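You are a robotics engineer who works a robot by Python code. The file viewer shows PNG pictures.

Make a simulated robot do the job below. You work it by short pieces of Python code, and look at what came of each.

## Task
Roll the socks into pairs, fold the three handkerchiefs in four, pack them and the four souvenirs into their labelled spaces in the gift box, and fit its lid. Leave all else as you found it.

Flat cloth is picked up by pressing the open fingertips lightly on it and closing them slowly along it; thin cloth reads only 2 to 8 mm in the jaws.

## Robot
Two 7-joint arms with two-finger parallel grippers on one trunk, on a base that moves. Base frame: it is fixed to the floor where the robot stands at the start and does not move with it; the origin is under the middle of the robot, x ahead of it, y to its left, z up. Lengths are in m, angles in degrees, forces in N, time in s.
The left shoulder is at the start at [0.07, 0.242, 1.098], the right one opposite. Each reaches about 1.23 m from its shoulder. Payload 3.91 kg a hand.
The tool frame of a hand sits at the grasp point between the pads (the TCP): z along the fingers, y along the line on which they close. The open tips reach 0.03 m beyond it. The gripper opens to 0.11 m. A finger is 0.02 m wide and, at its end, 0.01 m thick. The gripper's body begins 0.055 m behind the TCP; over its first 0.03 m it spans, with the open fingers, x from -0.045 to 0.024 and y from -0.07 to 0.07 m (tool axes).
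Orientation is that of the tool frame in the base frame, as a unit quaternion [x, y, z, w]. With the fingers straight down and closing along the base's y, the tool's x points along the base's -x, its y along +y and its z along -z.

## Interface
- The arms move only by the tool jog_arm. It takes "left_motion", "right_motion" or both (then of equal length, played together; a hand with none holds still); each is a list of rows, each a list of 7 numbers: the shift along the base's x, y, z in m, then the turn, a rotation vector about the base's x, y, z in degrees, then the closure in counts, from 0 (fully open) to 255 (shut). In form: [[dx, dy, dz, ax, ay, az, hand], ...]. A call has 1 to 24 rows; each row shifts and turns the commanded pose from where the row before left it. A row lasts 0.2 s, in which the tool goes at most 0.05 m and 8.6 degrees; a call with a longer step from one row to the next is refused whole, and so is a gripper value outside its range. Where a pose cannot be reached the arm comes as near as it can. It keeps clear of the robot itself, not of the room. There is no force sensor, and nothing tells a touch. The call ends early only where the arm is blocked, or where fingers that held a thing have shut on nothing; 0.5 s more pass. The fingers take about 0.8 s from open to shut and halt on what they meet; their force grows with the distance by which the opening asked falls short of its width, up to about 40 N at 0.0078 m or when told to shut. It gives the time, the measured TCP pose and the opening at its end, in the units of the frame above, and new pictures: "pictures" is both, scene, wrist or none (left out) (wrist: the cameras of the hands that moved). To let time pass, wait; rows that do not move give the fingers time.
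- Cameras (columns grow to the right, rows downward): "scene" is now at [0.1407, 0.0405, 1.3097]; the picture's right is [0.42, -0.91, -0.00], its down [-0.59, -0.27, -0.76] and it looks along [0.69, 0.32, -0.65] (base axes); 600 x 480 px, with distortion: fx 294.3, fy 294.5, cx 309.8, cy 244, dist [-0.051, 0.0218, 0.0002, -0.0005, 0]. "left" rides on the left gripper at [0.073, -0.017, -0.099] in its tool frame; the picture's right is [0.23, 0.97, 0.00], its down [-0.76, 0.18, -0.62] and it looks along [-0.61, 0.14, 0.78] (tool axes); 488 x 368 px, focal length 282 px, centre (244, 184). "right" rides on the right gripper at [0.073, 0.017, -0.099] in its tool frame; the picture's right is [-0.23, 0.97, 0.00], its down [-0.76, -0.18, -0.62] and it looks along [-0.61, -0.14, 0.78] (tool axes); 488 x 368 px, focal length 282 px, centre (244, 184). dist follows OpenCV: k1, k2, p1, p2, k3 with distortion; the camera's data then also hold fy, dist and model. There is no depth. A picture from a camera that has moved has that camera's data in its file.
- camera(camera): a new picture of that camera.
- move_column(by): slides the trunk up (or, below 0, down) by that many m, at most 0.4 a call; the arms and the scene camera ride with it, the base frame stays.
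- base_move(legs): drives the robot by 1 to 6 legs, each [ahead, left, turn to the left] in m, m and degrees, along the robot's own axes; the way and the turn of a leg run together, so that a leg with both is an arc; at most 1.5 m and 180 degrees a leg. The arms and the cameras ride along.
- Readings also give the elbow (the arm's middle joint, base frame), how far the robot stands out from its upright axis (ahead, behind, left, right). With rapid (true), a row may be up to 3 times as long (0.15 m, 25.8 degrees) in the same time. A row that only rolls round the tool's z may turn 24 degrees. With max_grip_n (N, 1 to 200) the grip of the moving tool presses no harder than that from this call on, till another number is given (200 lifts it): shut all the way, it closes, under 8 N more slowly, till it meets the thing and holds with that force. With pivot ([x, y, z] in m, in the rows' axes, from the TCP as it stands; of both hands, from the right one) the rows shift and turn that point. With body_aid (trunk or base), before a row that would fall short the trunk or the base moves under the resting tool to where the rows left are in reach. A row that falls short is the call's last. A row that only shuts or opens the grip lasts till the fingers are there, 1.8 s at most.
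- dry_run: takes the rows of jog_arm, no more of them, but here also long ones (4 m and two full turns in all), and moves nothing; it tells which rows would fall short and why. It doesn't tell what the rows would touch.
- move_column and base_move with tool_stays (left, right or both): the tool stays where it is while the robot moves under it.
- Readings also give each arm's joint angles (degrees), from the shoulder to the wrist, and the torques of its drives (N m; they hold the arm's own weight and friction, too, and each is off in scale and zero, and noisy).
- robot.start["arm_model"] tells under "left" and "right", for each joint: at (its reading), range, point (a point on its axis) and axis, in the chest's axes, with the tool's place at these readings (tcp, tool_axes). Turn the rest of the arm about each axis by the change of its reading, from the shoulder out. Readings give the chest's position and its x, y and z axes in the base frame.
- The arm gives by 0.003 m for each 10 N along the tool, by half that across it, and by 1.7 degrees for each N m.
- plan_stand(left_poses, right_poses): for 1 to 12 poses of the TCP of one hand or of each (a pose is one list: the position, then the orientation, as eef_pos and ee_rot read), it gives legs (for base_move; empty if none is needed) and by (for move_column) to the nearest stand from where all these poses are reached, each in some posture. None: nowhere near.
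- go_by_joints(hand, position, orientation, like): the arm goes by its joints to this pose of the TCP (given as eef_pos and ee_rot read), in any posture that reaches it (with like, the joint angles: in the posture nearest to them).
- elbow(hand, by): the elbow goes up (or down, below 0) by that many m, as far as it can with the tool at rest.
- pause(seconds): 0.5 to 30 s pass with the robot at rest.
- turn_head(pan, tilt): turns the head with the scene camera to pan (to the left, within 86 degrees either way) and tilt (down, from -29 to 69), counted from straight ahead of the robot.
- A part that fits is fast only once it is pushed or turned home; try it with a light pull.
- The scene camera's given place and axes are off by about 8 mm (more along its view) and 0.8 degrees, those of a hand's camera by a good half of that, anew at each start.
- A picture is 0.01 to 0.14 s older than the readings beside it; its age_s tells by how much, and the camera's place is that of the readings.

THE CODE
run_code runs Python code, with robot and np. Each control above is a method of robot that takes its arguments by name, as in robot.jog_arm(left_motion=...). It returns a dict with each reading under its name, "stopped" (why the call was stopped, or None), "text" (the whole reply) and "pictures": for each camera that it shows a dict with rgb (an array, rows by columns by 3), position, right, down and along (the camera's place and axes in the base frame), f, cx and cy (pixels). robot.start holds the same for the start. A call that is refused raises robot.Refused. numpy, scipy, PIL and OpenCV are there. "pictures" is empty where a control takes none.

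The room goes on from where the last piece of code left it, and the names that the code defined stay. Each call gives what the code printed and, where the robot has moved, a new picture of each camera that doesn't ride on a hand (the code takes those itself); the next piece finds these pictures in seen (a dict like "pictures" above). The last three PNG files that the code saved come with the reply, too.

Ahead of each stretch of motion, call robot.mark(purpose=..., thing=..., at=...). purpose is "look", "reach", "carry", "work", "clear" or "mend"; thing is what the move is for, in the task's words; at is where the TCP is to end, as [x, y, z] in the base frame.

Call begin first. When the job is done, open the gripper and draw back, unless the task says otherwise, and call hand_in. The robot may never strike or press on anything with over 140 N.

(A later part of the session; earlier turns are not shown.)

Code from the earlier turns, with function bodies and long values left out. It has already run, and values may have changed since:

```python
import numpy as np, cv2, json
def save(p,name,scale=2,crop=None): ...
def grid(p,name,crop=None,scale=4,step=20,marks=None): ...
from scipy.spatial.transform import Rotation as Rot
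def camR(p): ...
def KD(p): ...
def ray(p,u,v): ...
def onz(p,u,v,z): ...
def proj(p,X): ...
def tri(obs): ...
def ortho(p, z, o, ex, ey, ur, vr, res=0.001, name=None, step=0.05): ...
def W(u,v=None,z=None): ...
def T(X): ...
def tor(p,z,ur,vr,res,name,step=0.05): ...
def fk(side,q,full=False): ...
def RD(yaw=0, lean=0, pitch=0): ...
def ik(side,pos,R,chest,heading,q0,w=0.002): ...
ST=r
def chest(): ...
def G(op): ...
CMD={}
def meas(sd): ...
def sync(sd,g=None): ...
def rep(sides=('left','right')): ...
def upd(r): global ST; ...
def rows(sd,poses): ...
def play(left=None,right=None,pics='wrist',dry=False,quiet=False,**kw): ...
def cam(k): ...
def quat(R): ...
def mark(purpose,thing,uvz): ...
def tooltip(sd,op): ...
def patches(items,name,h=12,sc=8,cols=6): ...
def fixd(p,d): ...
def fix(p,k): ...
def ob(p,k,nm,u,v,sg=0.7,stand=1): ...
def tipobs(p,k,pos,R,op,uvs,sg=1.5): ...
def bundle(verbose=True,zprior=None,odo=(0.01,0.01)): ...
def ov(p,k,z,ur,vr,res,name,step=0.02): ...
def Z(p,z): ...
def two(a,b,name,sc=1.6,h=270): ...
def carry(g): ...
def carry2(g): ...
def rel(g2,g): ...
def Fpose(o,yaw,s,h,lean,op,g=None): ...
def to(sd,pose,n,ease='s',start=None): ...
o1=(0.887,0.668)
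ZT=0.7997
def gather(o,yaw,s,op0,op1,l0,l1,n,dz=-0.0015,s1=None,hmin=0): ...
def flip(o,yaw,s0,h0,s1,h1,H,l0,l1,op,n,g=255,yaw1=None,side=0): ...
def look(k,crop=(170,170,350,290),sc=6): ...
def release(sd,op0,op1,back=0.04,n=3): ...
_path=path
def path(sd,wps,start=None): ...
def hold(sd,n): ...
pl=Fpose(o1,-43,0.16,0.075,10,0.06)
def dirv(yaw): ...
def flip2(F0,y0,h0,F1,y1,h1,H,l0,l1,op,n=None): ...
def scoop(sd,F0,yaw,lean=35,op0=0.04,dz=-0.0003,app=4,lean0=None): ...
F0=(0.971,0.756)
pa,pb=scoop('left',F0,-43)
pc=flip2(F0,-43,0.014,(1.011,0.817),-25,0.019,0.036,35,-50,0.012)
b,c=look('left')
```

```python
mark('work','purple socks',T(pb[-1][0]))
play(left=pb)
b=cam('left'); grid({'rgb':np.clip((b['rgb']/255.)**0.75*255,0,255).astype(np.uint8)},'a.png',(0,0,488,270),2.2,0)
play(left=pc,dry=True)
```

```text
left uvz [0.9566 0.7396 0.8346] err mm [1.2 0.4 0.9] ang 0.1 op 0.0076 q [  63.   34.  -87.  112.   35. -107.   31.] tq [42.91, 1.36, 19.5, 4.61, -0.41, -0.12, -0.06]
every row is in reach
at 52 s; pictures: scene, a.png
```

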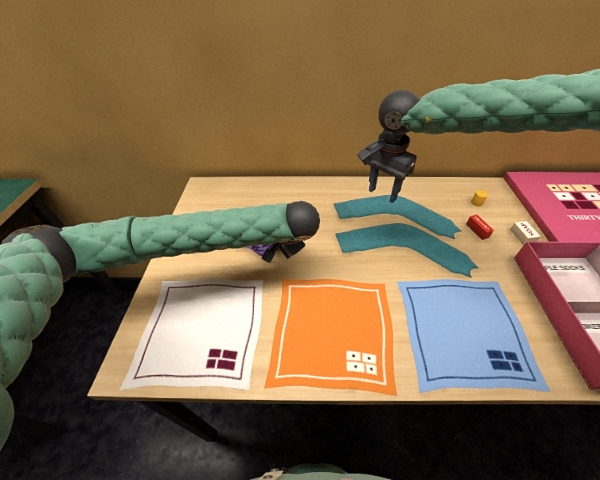

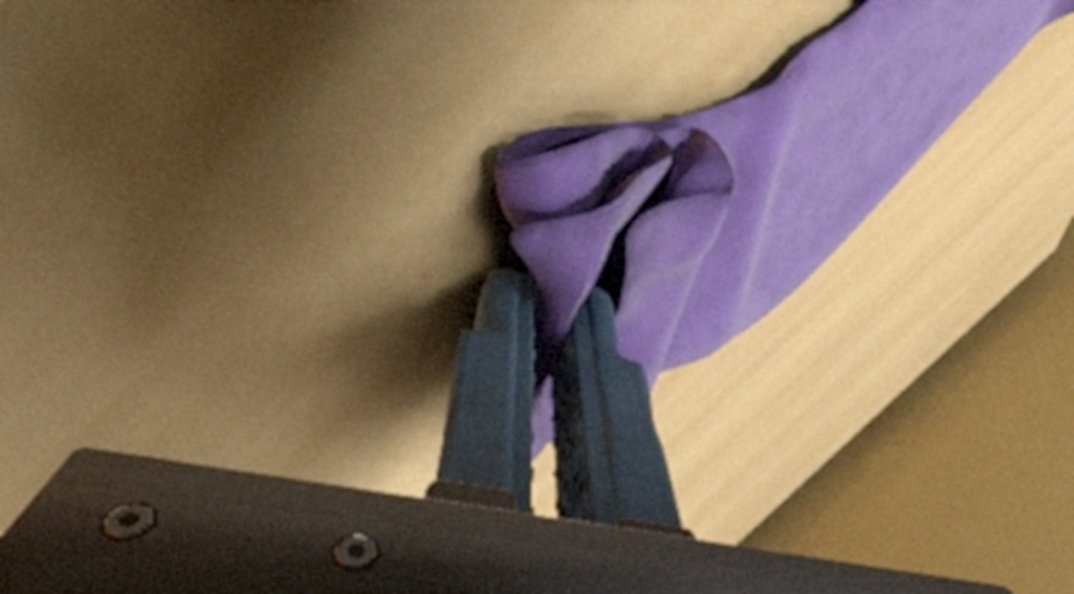

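```python
mark('work','purple socks',T(pc[-1][0]))
play(left=pc)
b,c=look('left')
```

```text
left uvz [1.0202 0.8357 0.8428] err mm [1.1 1.3 0.2] ang 0.3 op 0.0066 q [ 45.  42. -51.  86. 107. -86.   6.] tq [44.75, 6.92, 19.7, 7.89, 1.39, 0.47, -0.03]
at 56 s; pictures: scene, a.png, b.png
```

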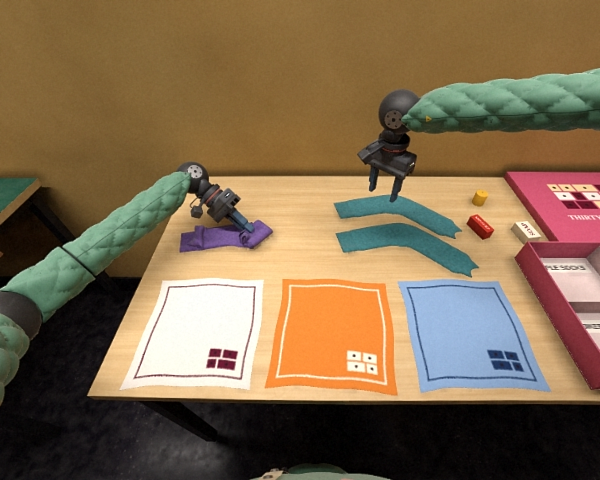

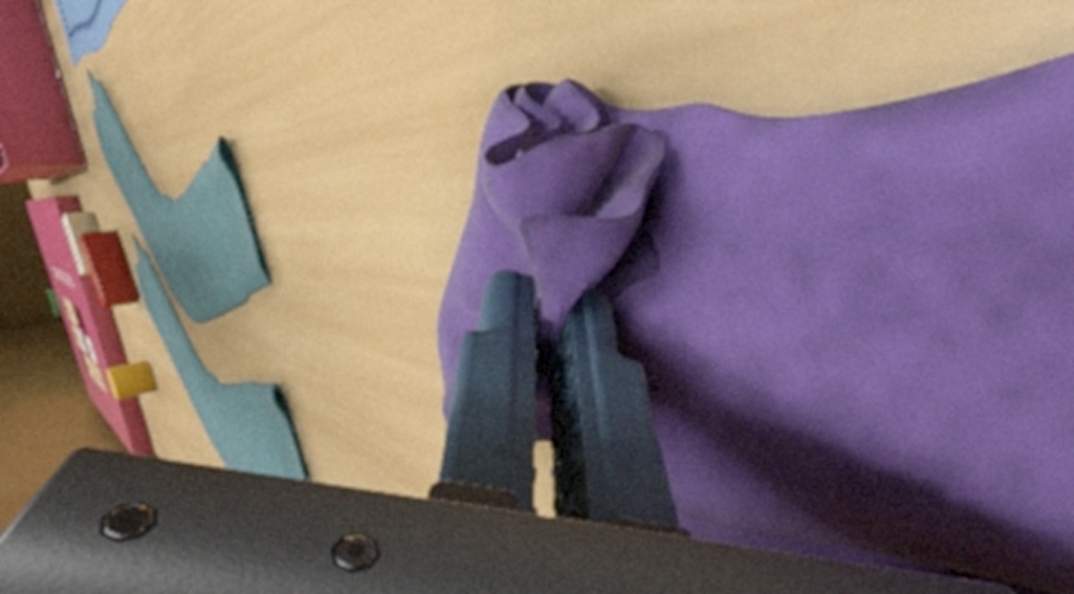

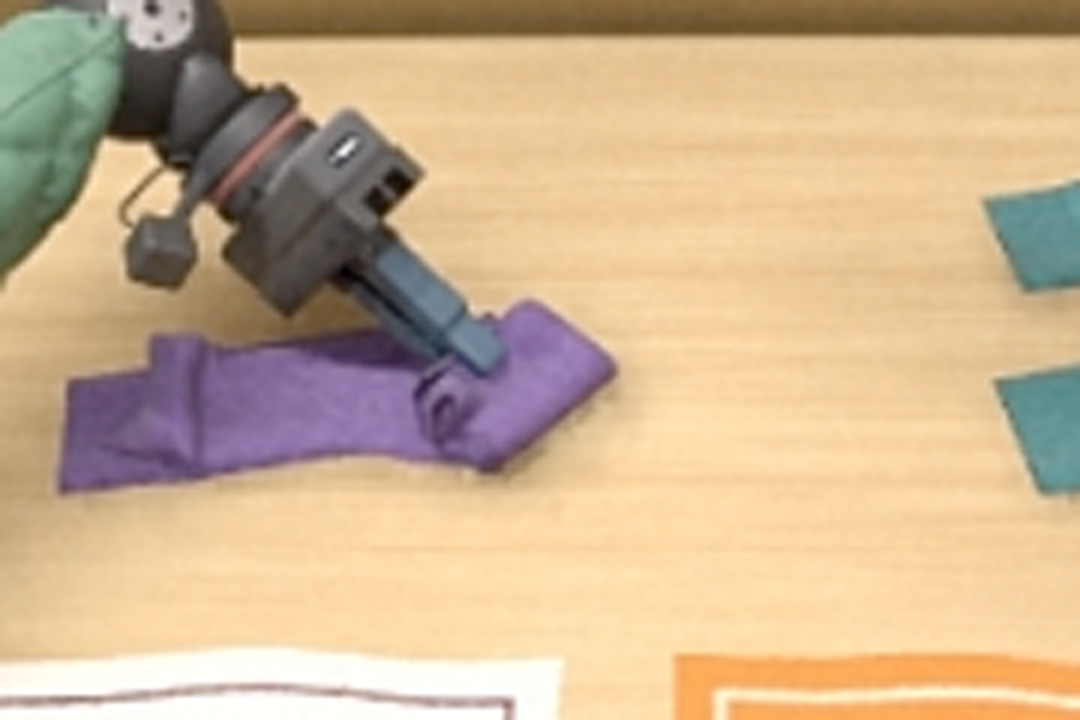

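```python
pa=release('left',0.008,0.018,0.04)
mark('clear','purple socks',T(pa[-1][0]))
pa+=to('left',Fpose((1.005,0.815),-28,0,0.08,5,0.04),7,'l',pa[-1])
play(left=pa)
b,c=look('left')
ov(b,'left',ZT+0.015,(0.90,1.14),(0.72,0.96),0.0003,'l.png')
```

```text
left uvz [0.9956 0.7943 0.9083] err mm [ 1.1 -0.8  0.5] ang 0.2 op 0.0406 q [ 62.  41. -69. 107.  66. -99.  32.] tq [44.44, 3.93, 22.09, 4.08, 0.01, 0.07, -0.13]
at 59 s; pictures: scene, a.png, b.png, l.png
```

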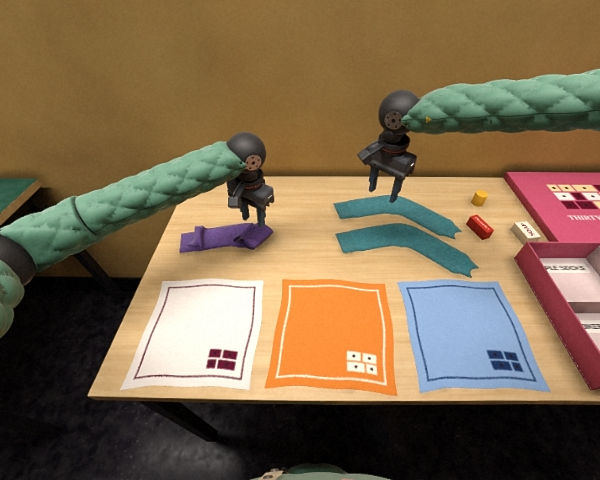

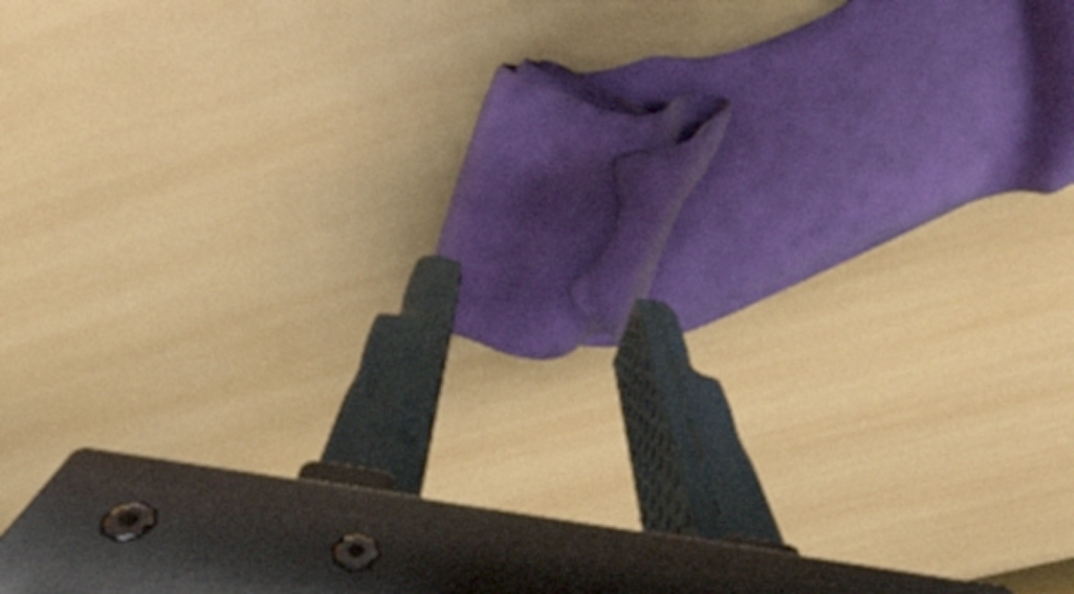

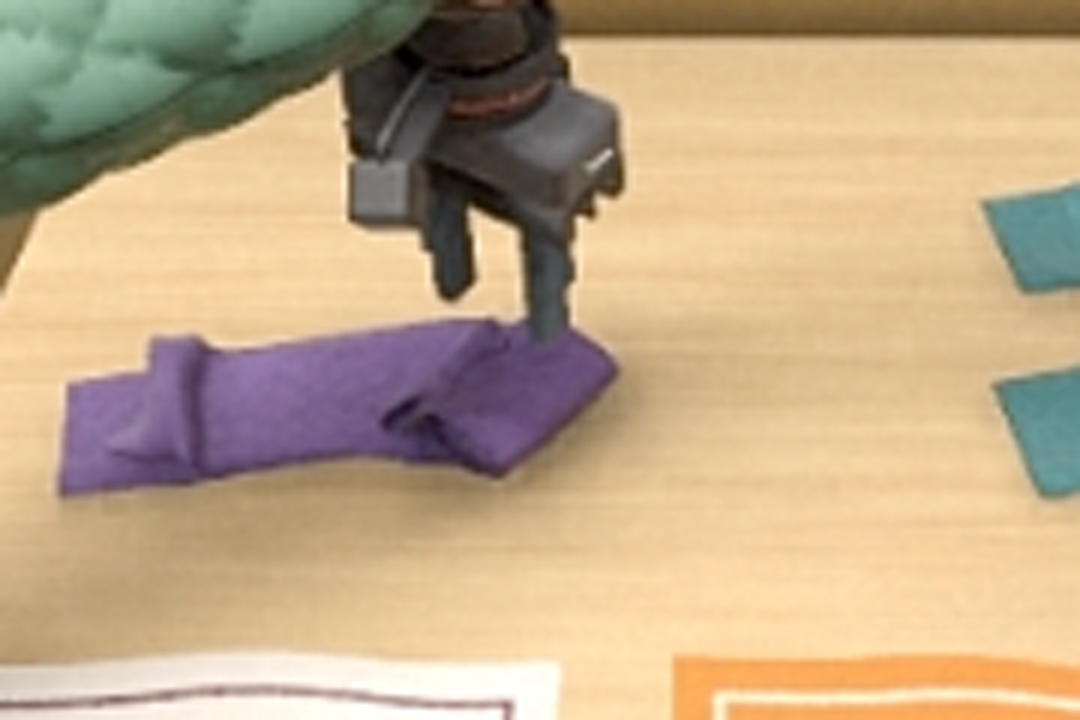

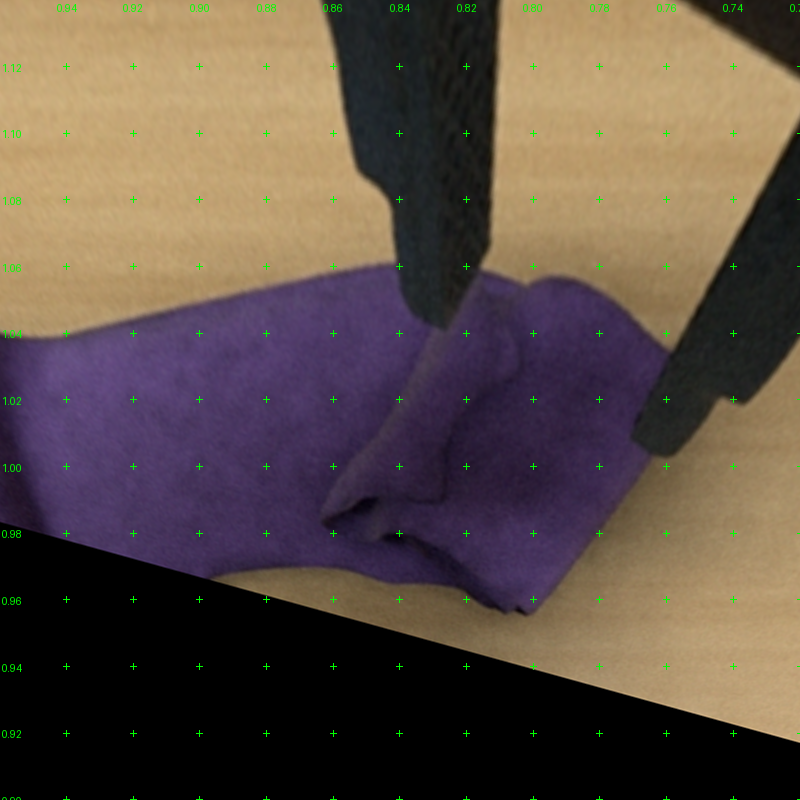

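```python
F0=(1.005,0.799)
pa,pb=scoop('left',F0,-35,op0=0.045)
mark('reach','purple socks',T(pa[-1][0]))
play(left=pa+pb)
b=cam('left'); grid({'rgb':np.clip((b['rgb']/255.)**0.75*255,0,255).astype(np.uint8)},'l.png',(0,0,488,270),2.2,0)
if ST['left_opening']>0.004:
    pc=flip2(F0,-35,0.014,(1.02,0.874),5,0.019,0.040,35,-50,0.010)
    mark('work','purple socks',T(pc[-1][0]))
    play(left=pc)
    b,c=look('left')
```

```text
left uvz [0.9923 0.7797 0.8348] err mm [ 0.5 -0.5  1.1] ang 0.3 op 0.0077 q [  65.   36.  -86.  108.   38. -106.   34.] tq [42.51, 1.15, 18.26, 4.13, 0.04, -0.02, -0.05]
left uvz [1.0191 0.8945 0.8416] err mm [ 0.8  0.8 -0.2] ang 0.1 op 0.0066 q [ 37.  50. -45.  96. 102. -65.  26.] tq [36.13, 13.48, 20.28, 6.81, 0.51, 0.25, -0.02]
at 64 s; pictures: scene, l.png, a.png, b.png
```

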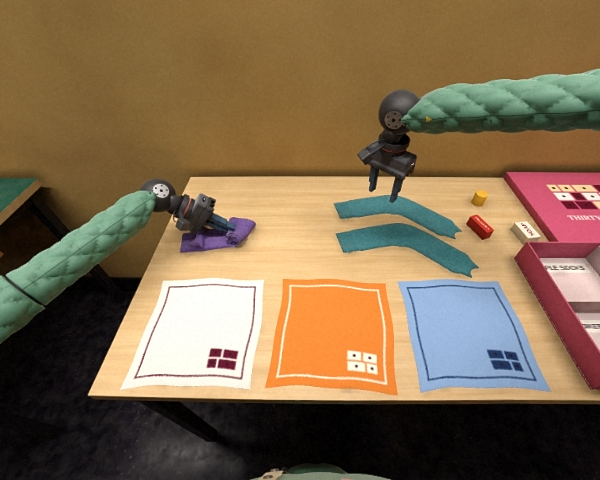

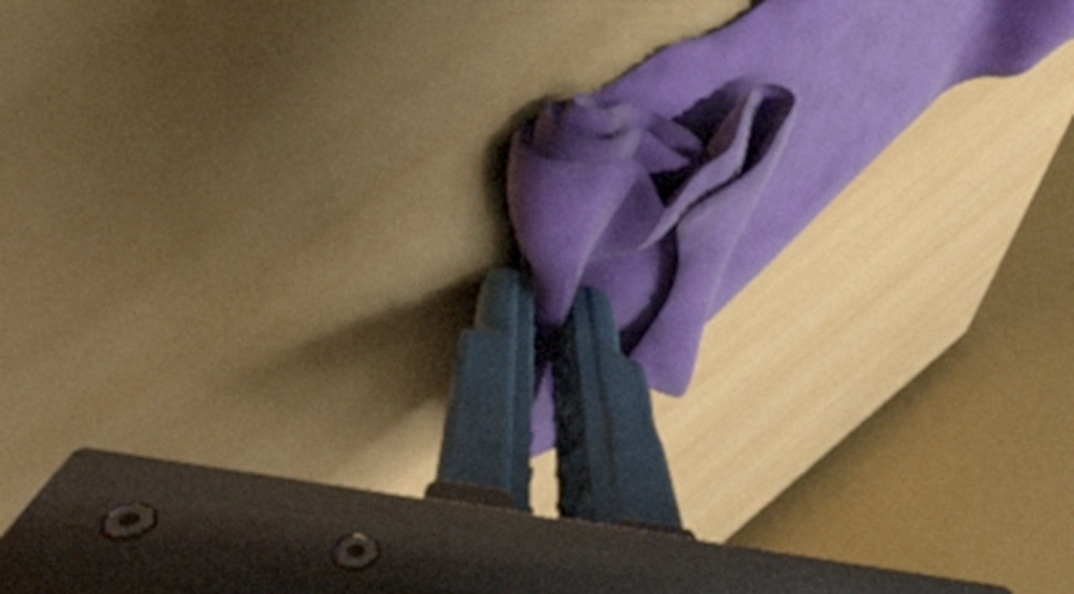

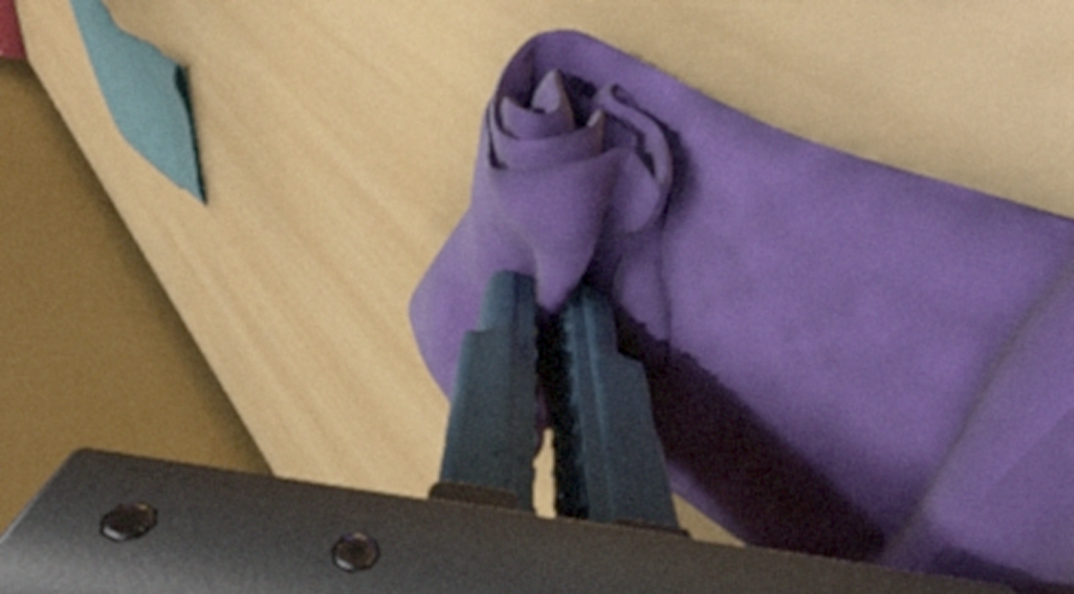

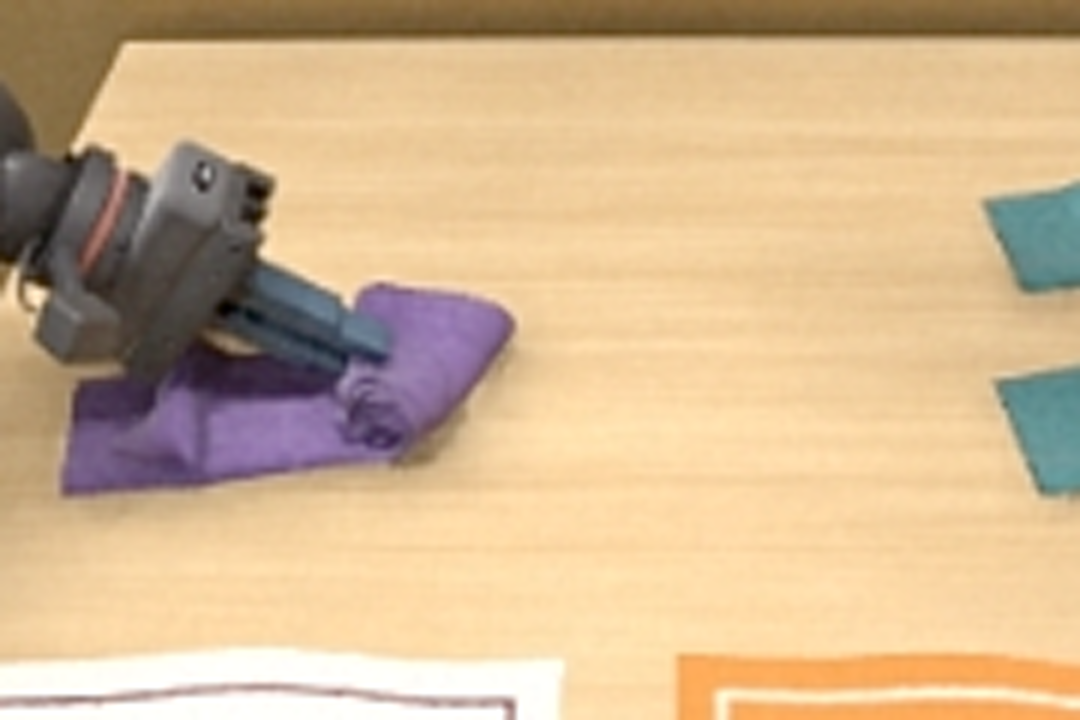

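```python
pa=release('left',0.008,0.018,0.04)
mark('clear','purple socks',T(pa[-1][0]))
pa+=to('left',Fpose((1.015,0.865),-8,0,0.085,5,0.045),7,'l',pa[-1])
play(left=pa)
b,c=look('left')
ov(b,'left',ZT+0.015,(0.92,1.14),(0.78,1.05),0.0003,'l.png')
```

```text
left uvz [1.0118 0.8399 0.9127] err mm [ 0.3 -0.3  0.1] ang 0.1 op 0.0449 q [  61.   43.  -66.  104.   66. -101.   47.] tq [44.8, 5.24, 22.05, 4.35, 0.01, -0.06, -0.04]
at 67 s; pictures: scene, a.png, b.png, l.png
```

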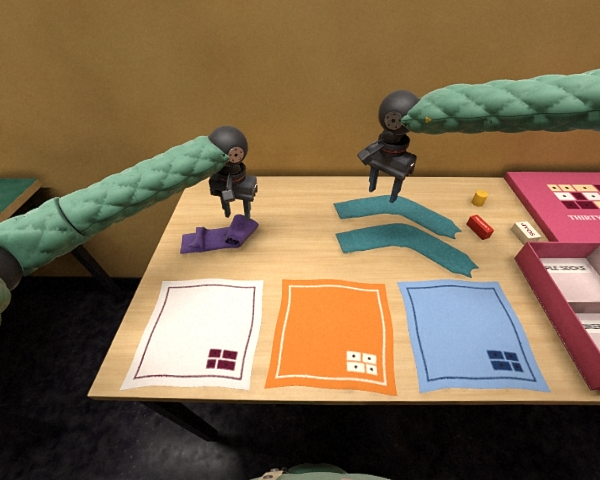

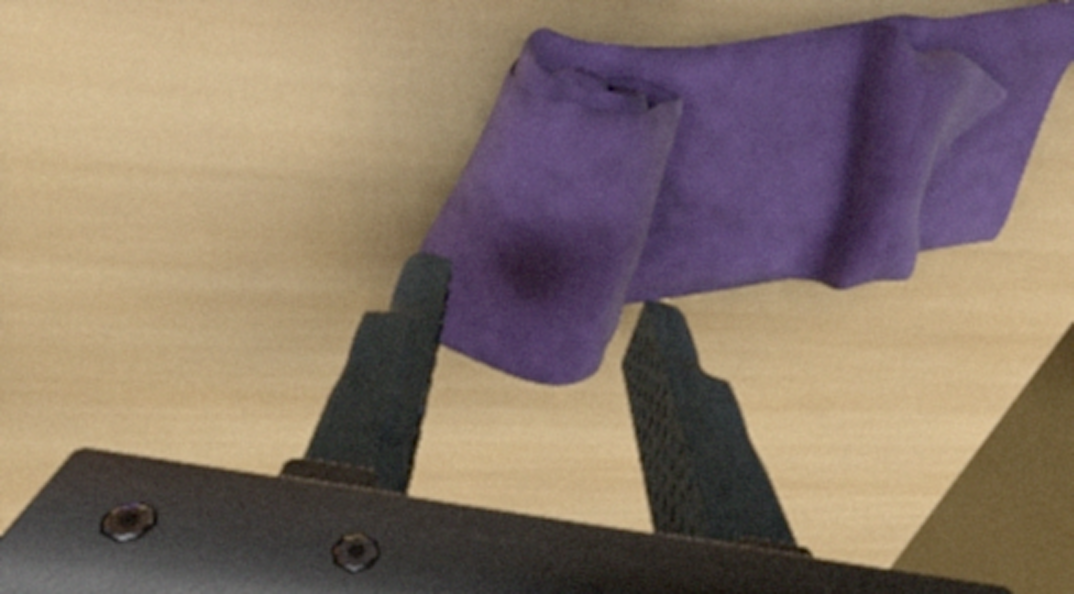

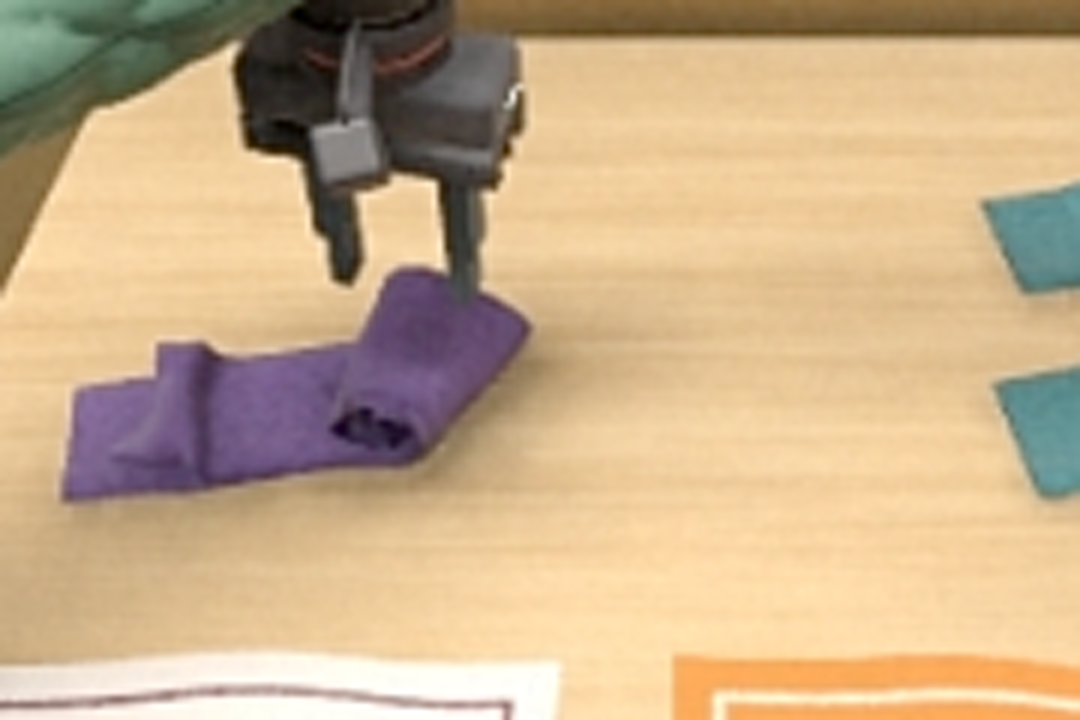

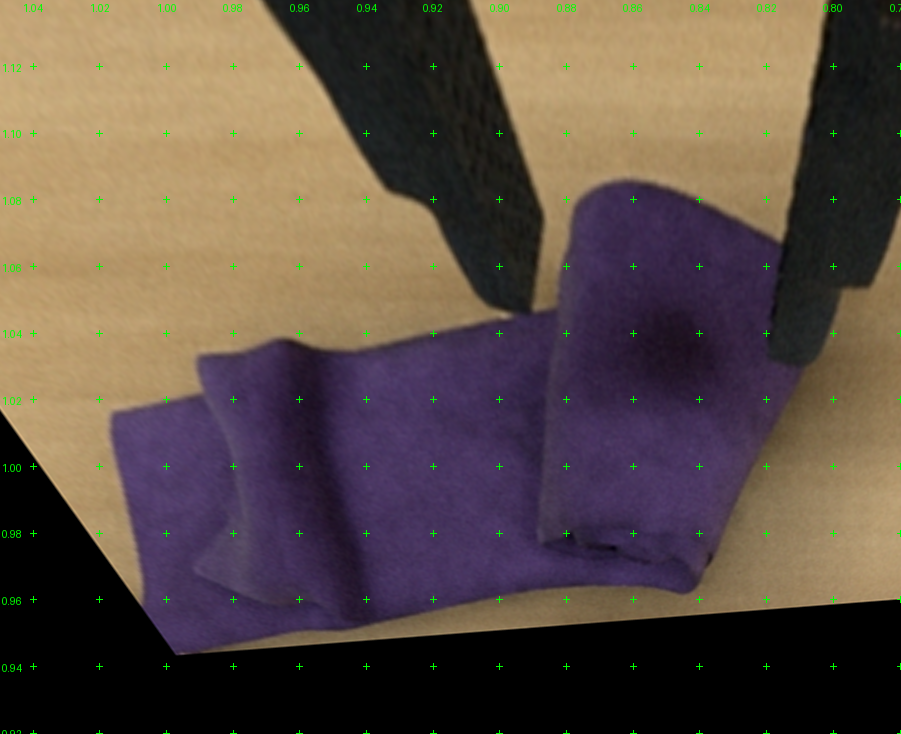

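```python
def wv(k,name='l.png'):
    b=cam(k); grid({'rgb':np.clip((b['rgb']/255.)**0.75*255,0,255).astype(np.uint8)},name,(0,0,488,270),2.2,0); return b
F0=(1.023,0.847)
pa,pb=scoop('left',F0,-20,op0=0.05)
mark('reach','purple socks',T(pa[-1][0]))
play(left=pa+pb)
wv('left')
if ST['left_opening']>0.004:
    pc=flip2(F0,-20,0.014,(1.003,0.918),15,0.019,0.040,35,-50,0.010)
    mark('work','purple socks',T(pc[-1][0]))
    play(left=pc)
    b,c=look('left')
```

```text
left uvz [1.0159 0.8245 0.8349] err mm [ 0.7 -0.9  1.2] ang 0.3 op 0.0101 q [  75.   36.  -98.  102.   51. -103.   48.] tq [44.0, 1.53, 17.74, 1.43, 0.02, -0.09, -0.01]
left uvz [0.9981 0.9385 0.8432] err mm [0.2 1.4 1.4] ang 0.3 op 0.0064 q [ 46.  62. -63. 100. 111. -47.  29.] tq [31.49, 13.76, 20.09, 3.03, 0.09, 0.22, -0.04]
at 73 s; pictures: scene, l.png, a.png, b.png
```

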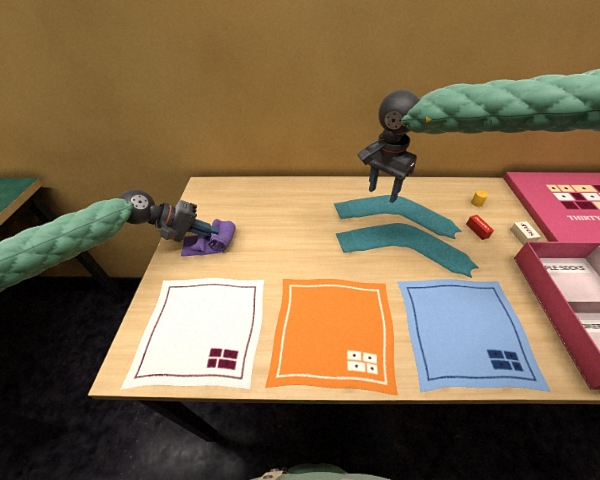

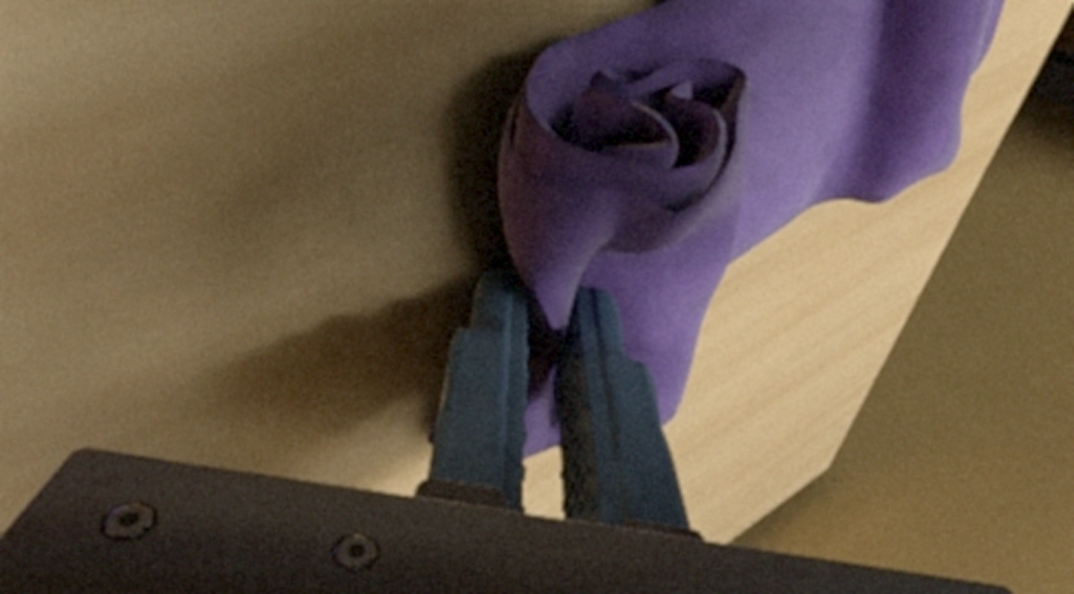

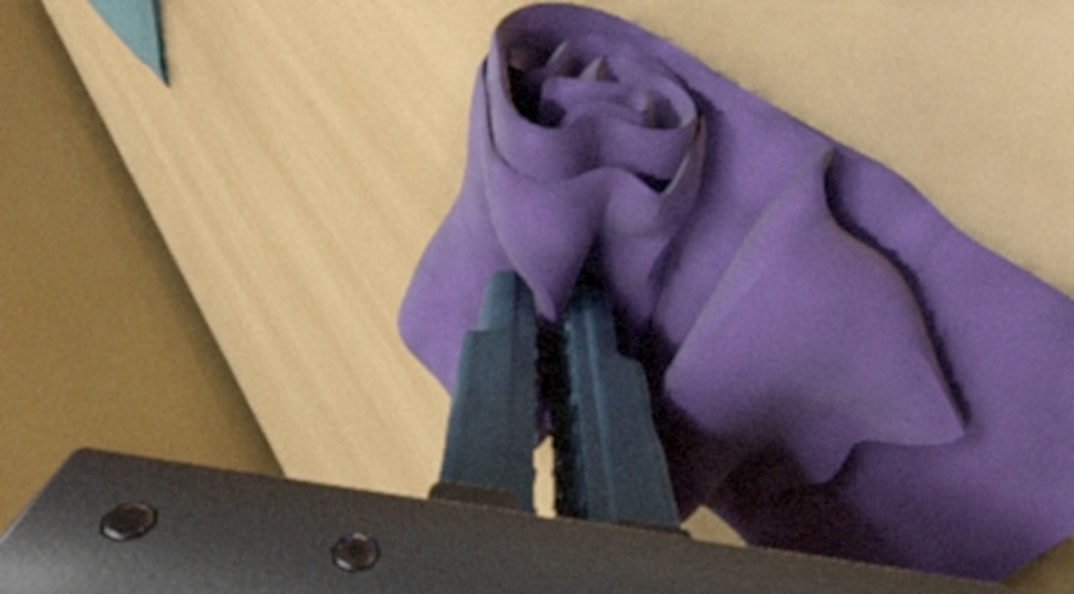

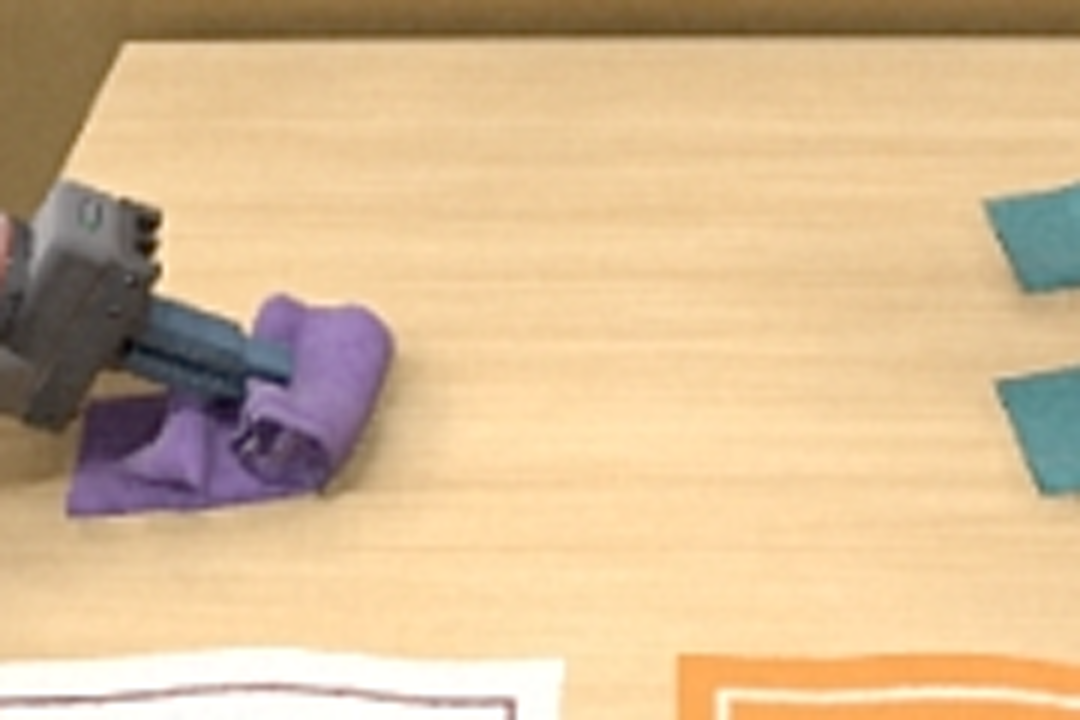

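```python
pa=release('left',0.008,0.018,0.04)
mark('clear','purple socks',T(pa[-1][0]))
pa+=to('left',Fpose((1.0,0.91),5,0,0.09,5,0.05),7,'l',pa[-1])
play(left=pa)
b,c=look('left')
ov(b,'left',ZT+0.015,(0.90,1.12),(0.82,1.05),0.0003,'l.png')
```

```text
left uvz [1.0032 0.8821 0.9175] err mm [ 0.8 -0.5  0.1] ang 0.2 op 0.0497 q [ 72.  49. -81. 106.  74. -93.  60.] tq [43.81, 3.9, 23.15, 2.57, 0.01, 0.0, -0.11]
at 76 s; pictures: scene, a.png, b.png, l.png
```

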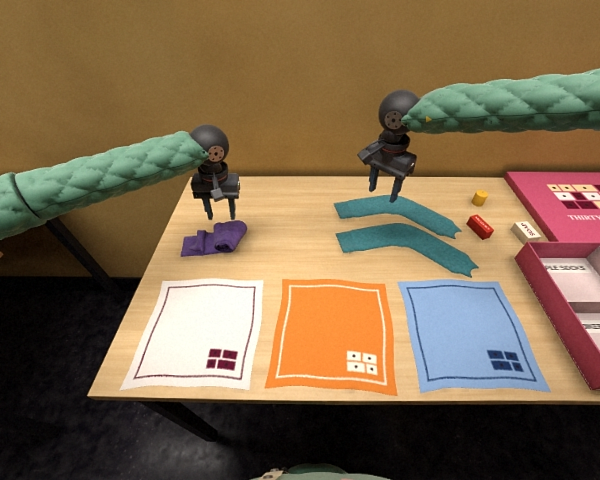

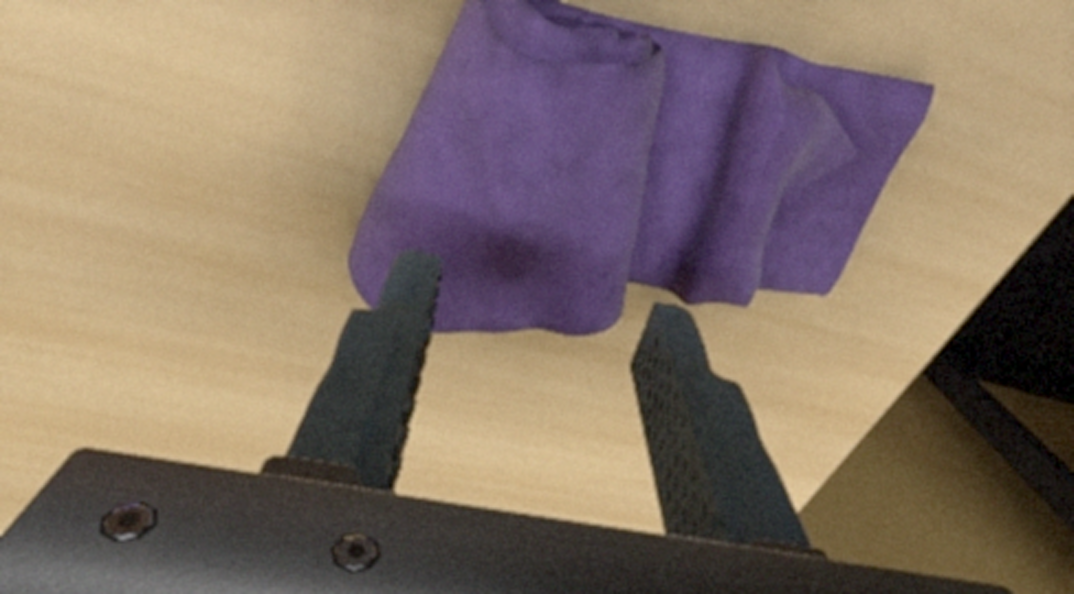

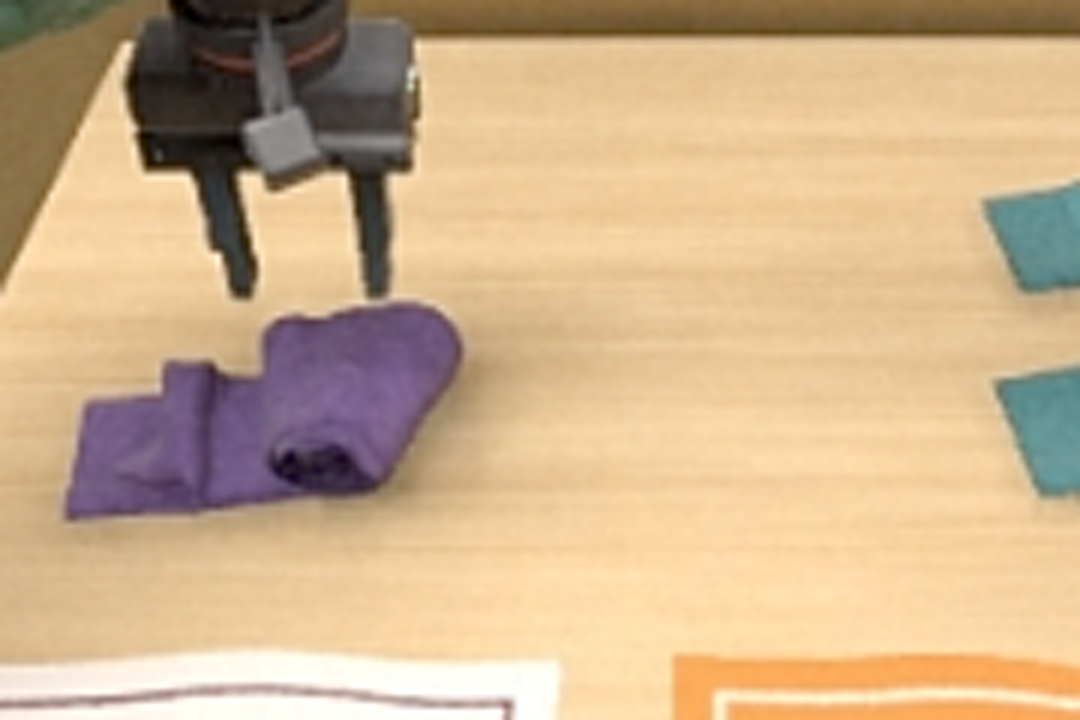

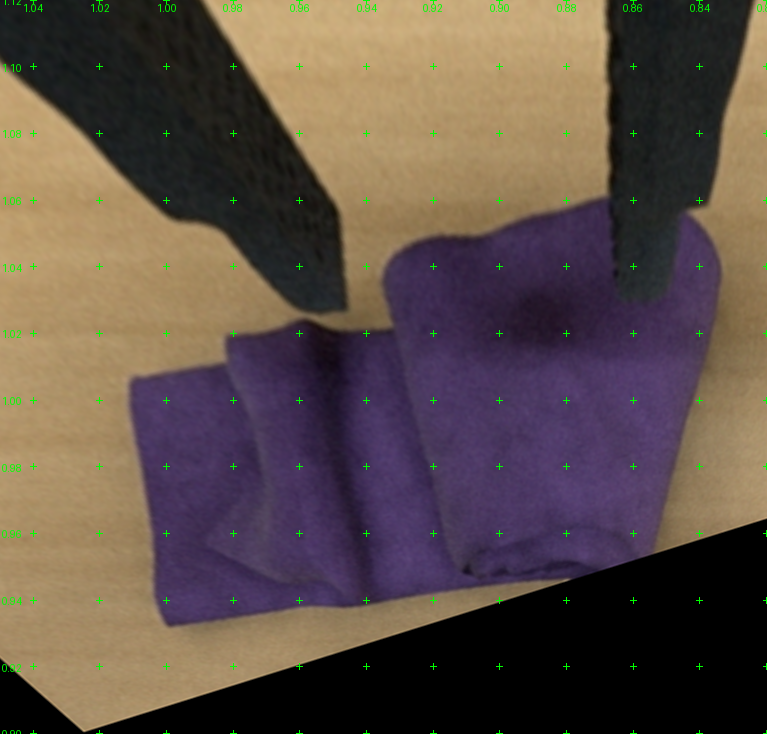

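```python
F0=(1.001,0.881)
pa,pb=scoop('left',F0,-8,op0=0.06,lean0=32)
mark('reach','purple socks',T(pa[-1][0]))
play(left=pa+pb)
wv('left')
if ST['left_opening']>0.004:
    pc=flip2(F0,-8,0.014,(0.978,0.978),15,0.022,0.048,35,-50,0.010,12)
    mark('work','purple socks',T(pc[-1][0]))
    play(left=pc)
    b,c=look('left')
```

```text
left uvz [0.9984 0.8552 0.8367] err mm [ 0.6 -3.   3. ] ang 0.6 op 0.0211 q [  77.   38. -100.  102.   58. -104.   58.] tq [43.59, 2.51, 19.29, 1.93, 0.25, -0.25, -0.08]
left uvz [0.9733 0.9984 0.8458] err mm [0.4 1.3 1. ] ang 0.5 op 0.0085 q [ 49.  69. -69. 101. 120. -45.  21.] tq [29.76, 14.7, 21.07, 2.23, 0.26, 0.33, -0.07]
at 82 s; pictures: scene, l.png, a.png, b.png
```

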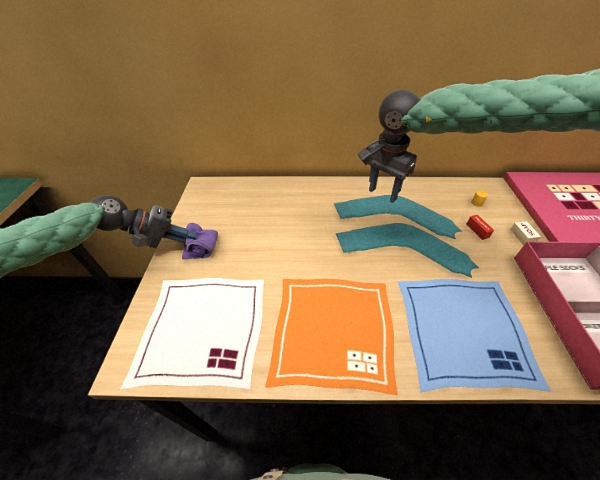

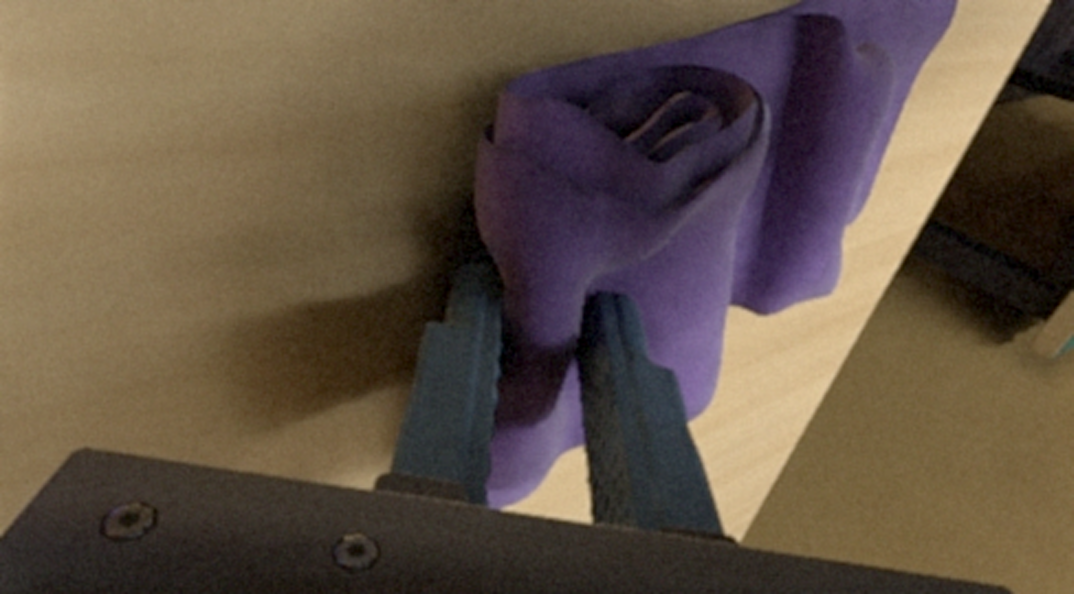

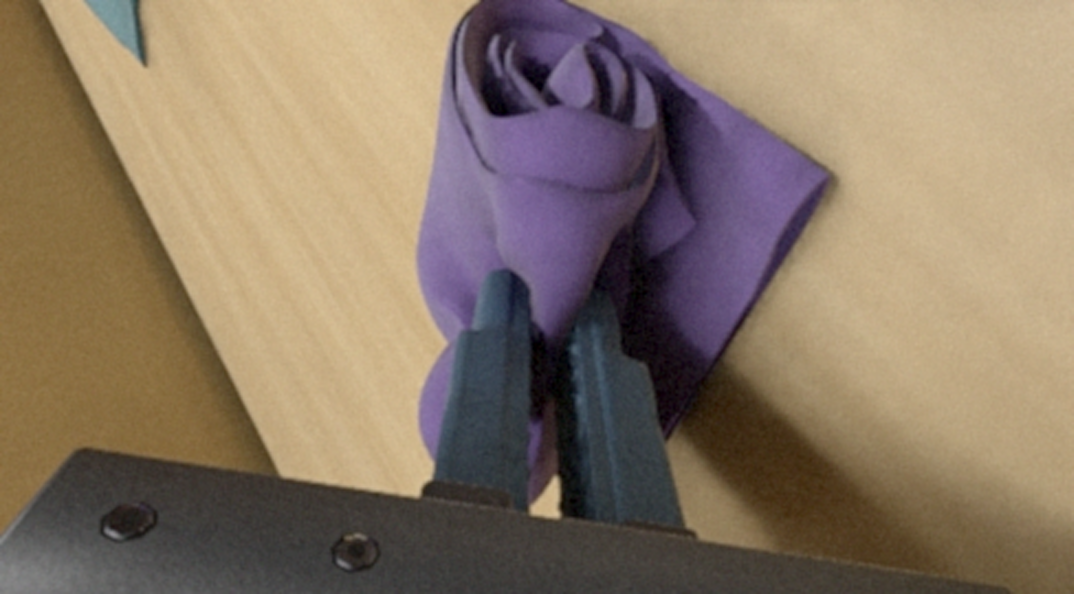

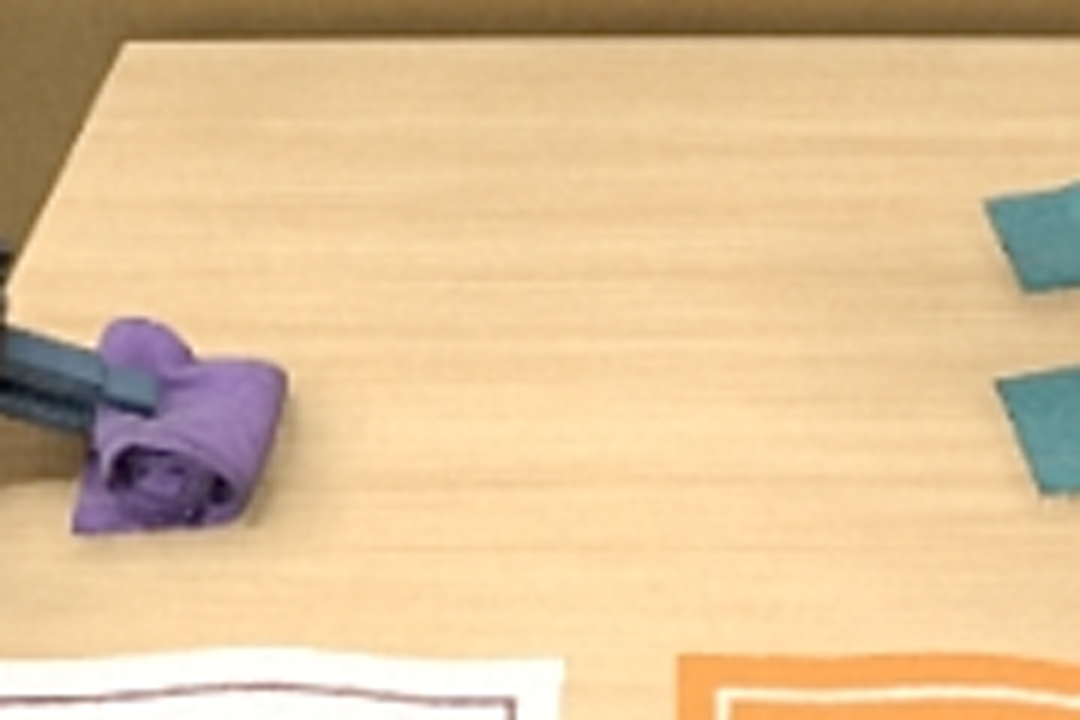

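```python
pa=release('left',0.009,0.022,0.045)
mark('clear','purple socks',T(pa[-1][0]))
pa+=path('left',[((0.98,1.02,0.93),RD(14,-25),G(0.04),3)],pa[-1])
play(left=pa,pics=None,quiet=True)
mark('reach','far teal sock',(1.134,0.515,0.90))
play(left=path('left',[((1.134,0.515,0.90),RD(13),G(0.055),12,'s')]),right=path('right',[((1.052,0.225,0.90),RD(-43),G(0.055),10,'s')]))
a=cam('left');b=cam('right');c=cam('scene')
ov(a,'left',ZT+0.003,(1.06,1.26),(0.38,0.63),0.0004,'l.png')
ov(b,'right',ZT+0.003,(0.92,1.2),(0.03,0.33),0.0004,'r.png')
grid({'rgb':np.clip((c['rgb']/255.)**0.75*255,0,255).astype(np.uint8)},'b.png',(150,190,270,280),8,0)
```

```text
left uvz [1.1343 0.5159 0.8998] err mm [ 0.3  0.9 -0.2] ang 0.5 op 0.055 q [ 78.  11. -87.  71.  78. -86.  73.] tq [57.34, -2.75, 21.28, 2.08, -0.09, 0.09, -0.07]
right uvz [1.0521 0.2229 0.901 ] err mm [ 0.1 -2.1  1. ] ang 0.1 op 0.0543 q [  96.   56. -115.   96.  -89.   70.  -97.] tq [40.88, -0.32, 20.73, 0.14, 0.39, -0.25, 0.19]
at 89 s; pictures: scene, l.png, r.png, b.png
```

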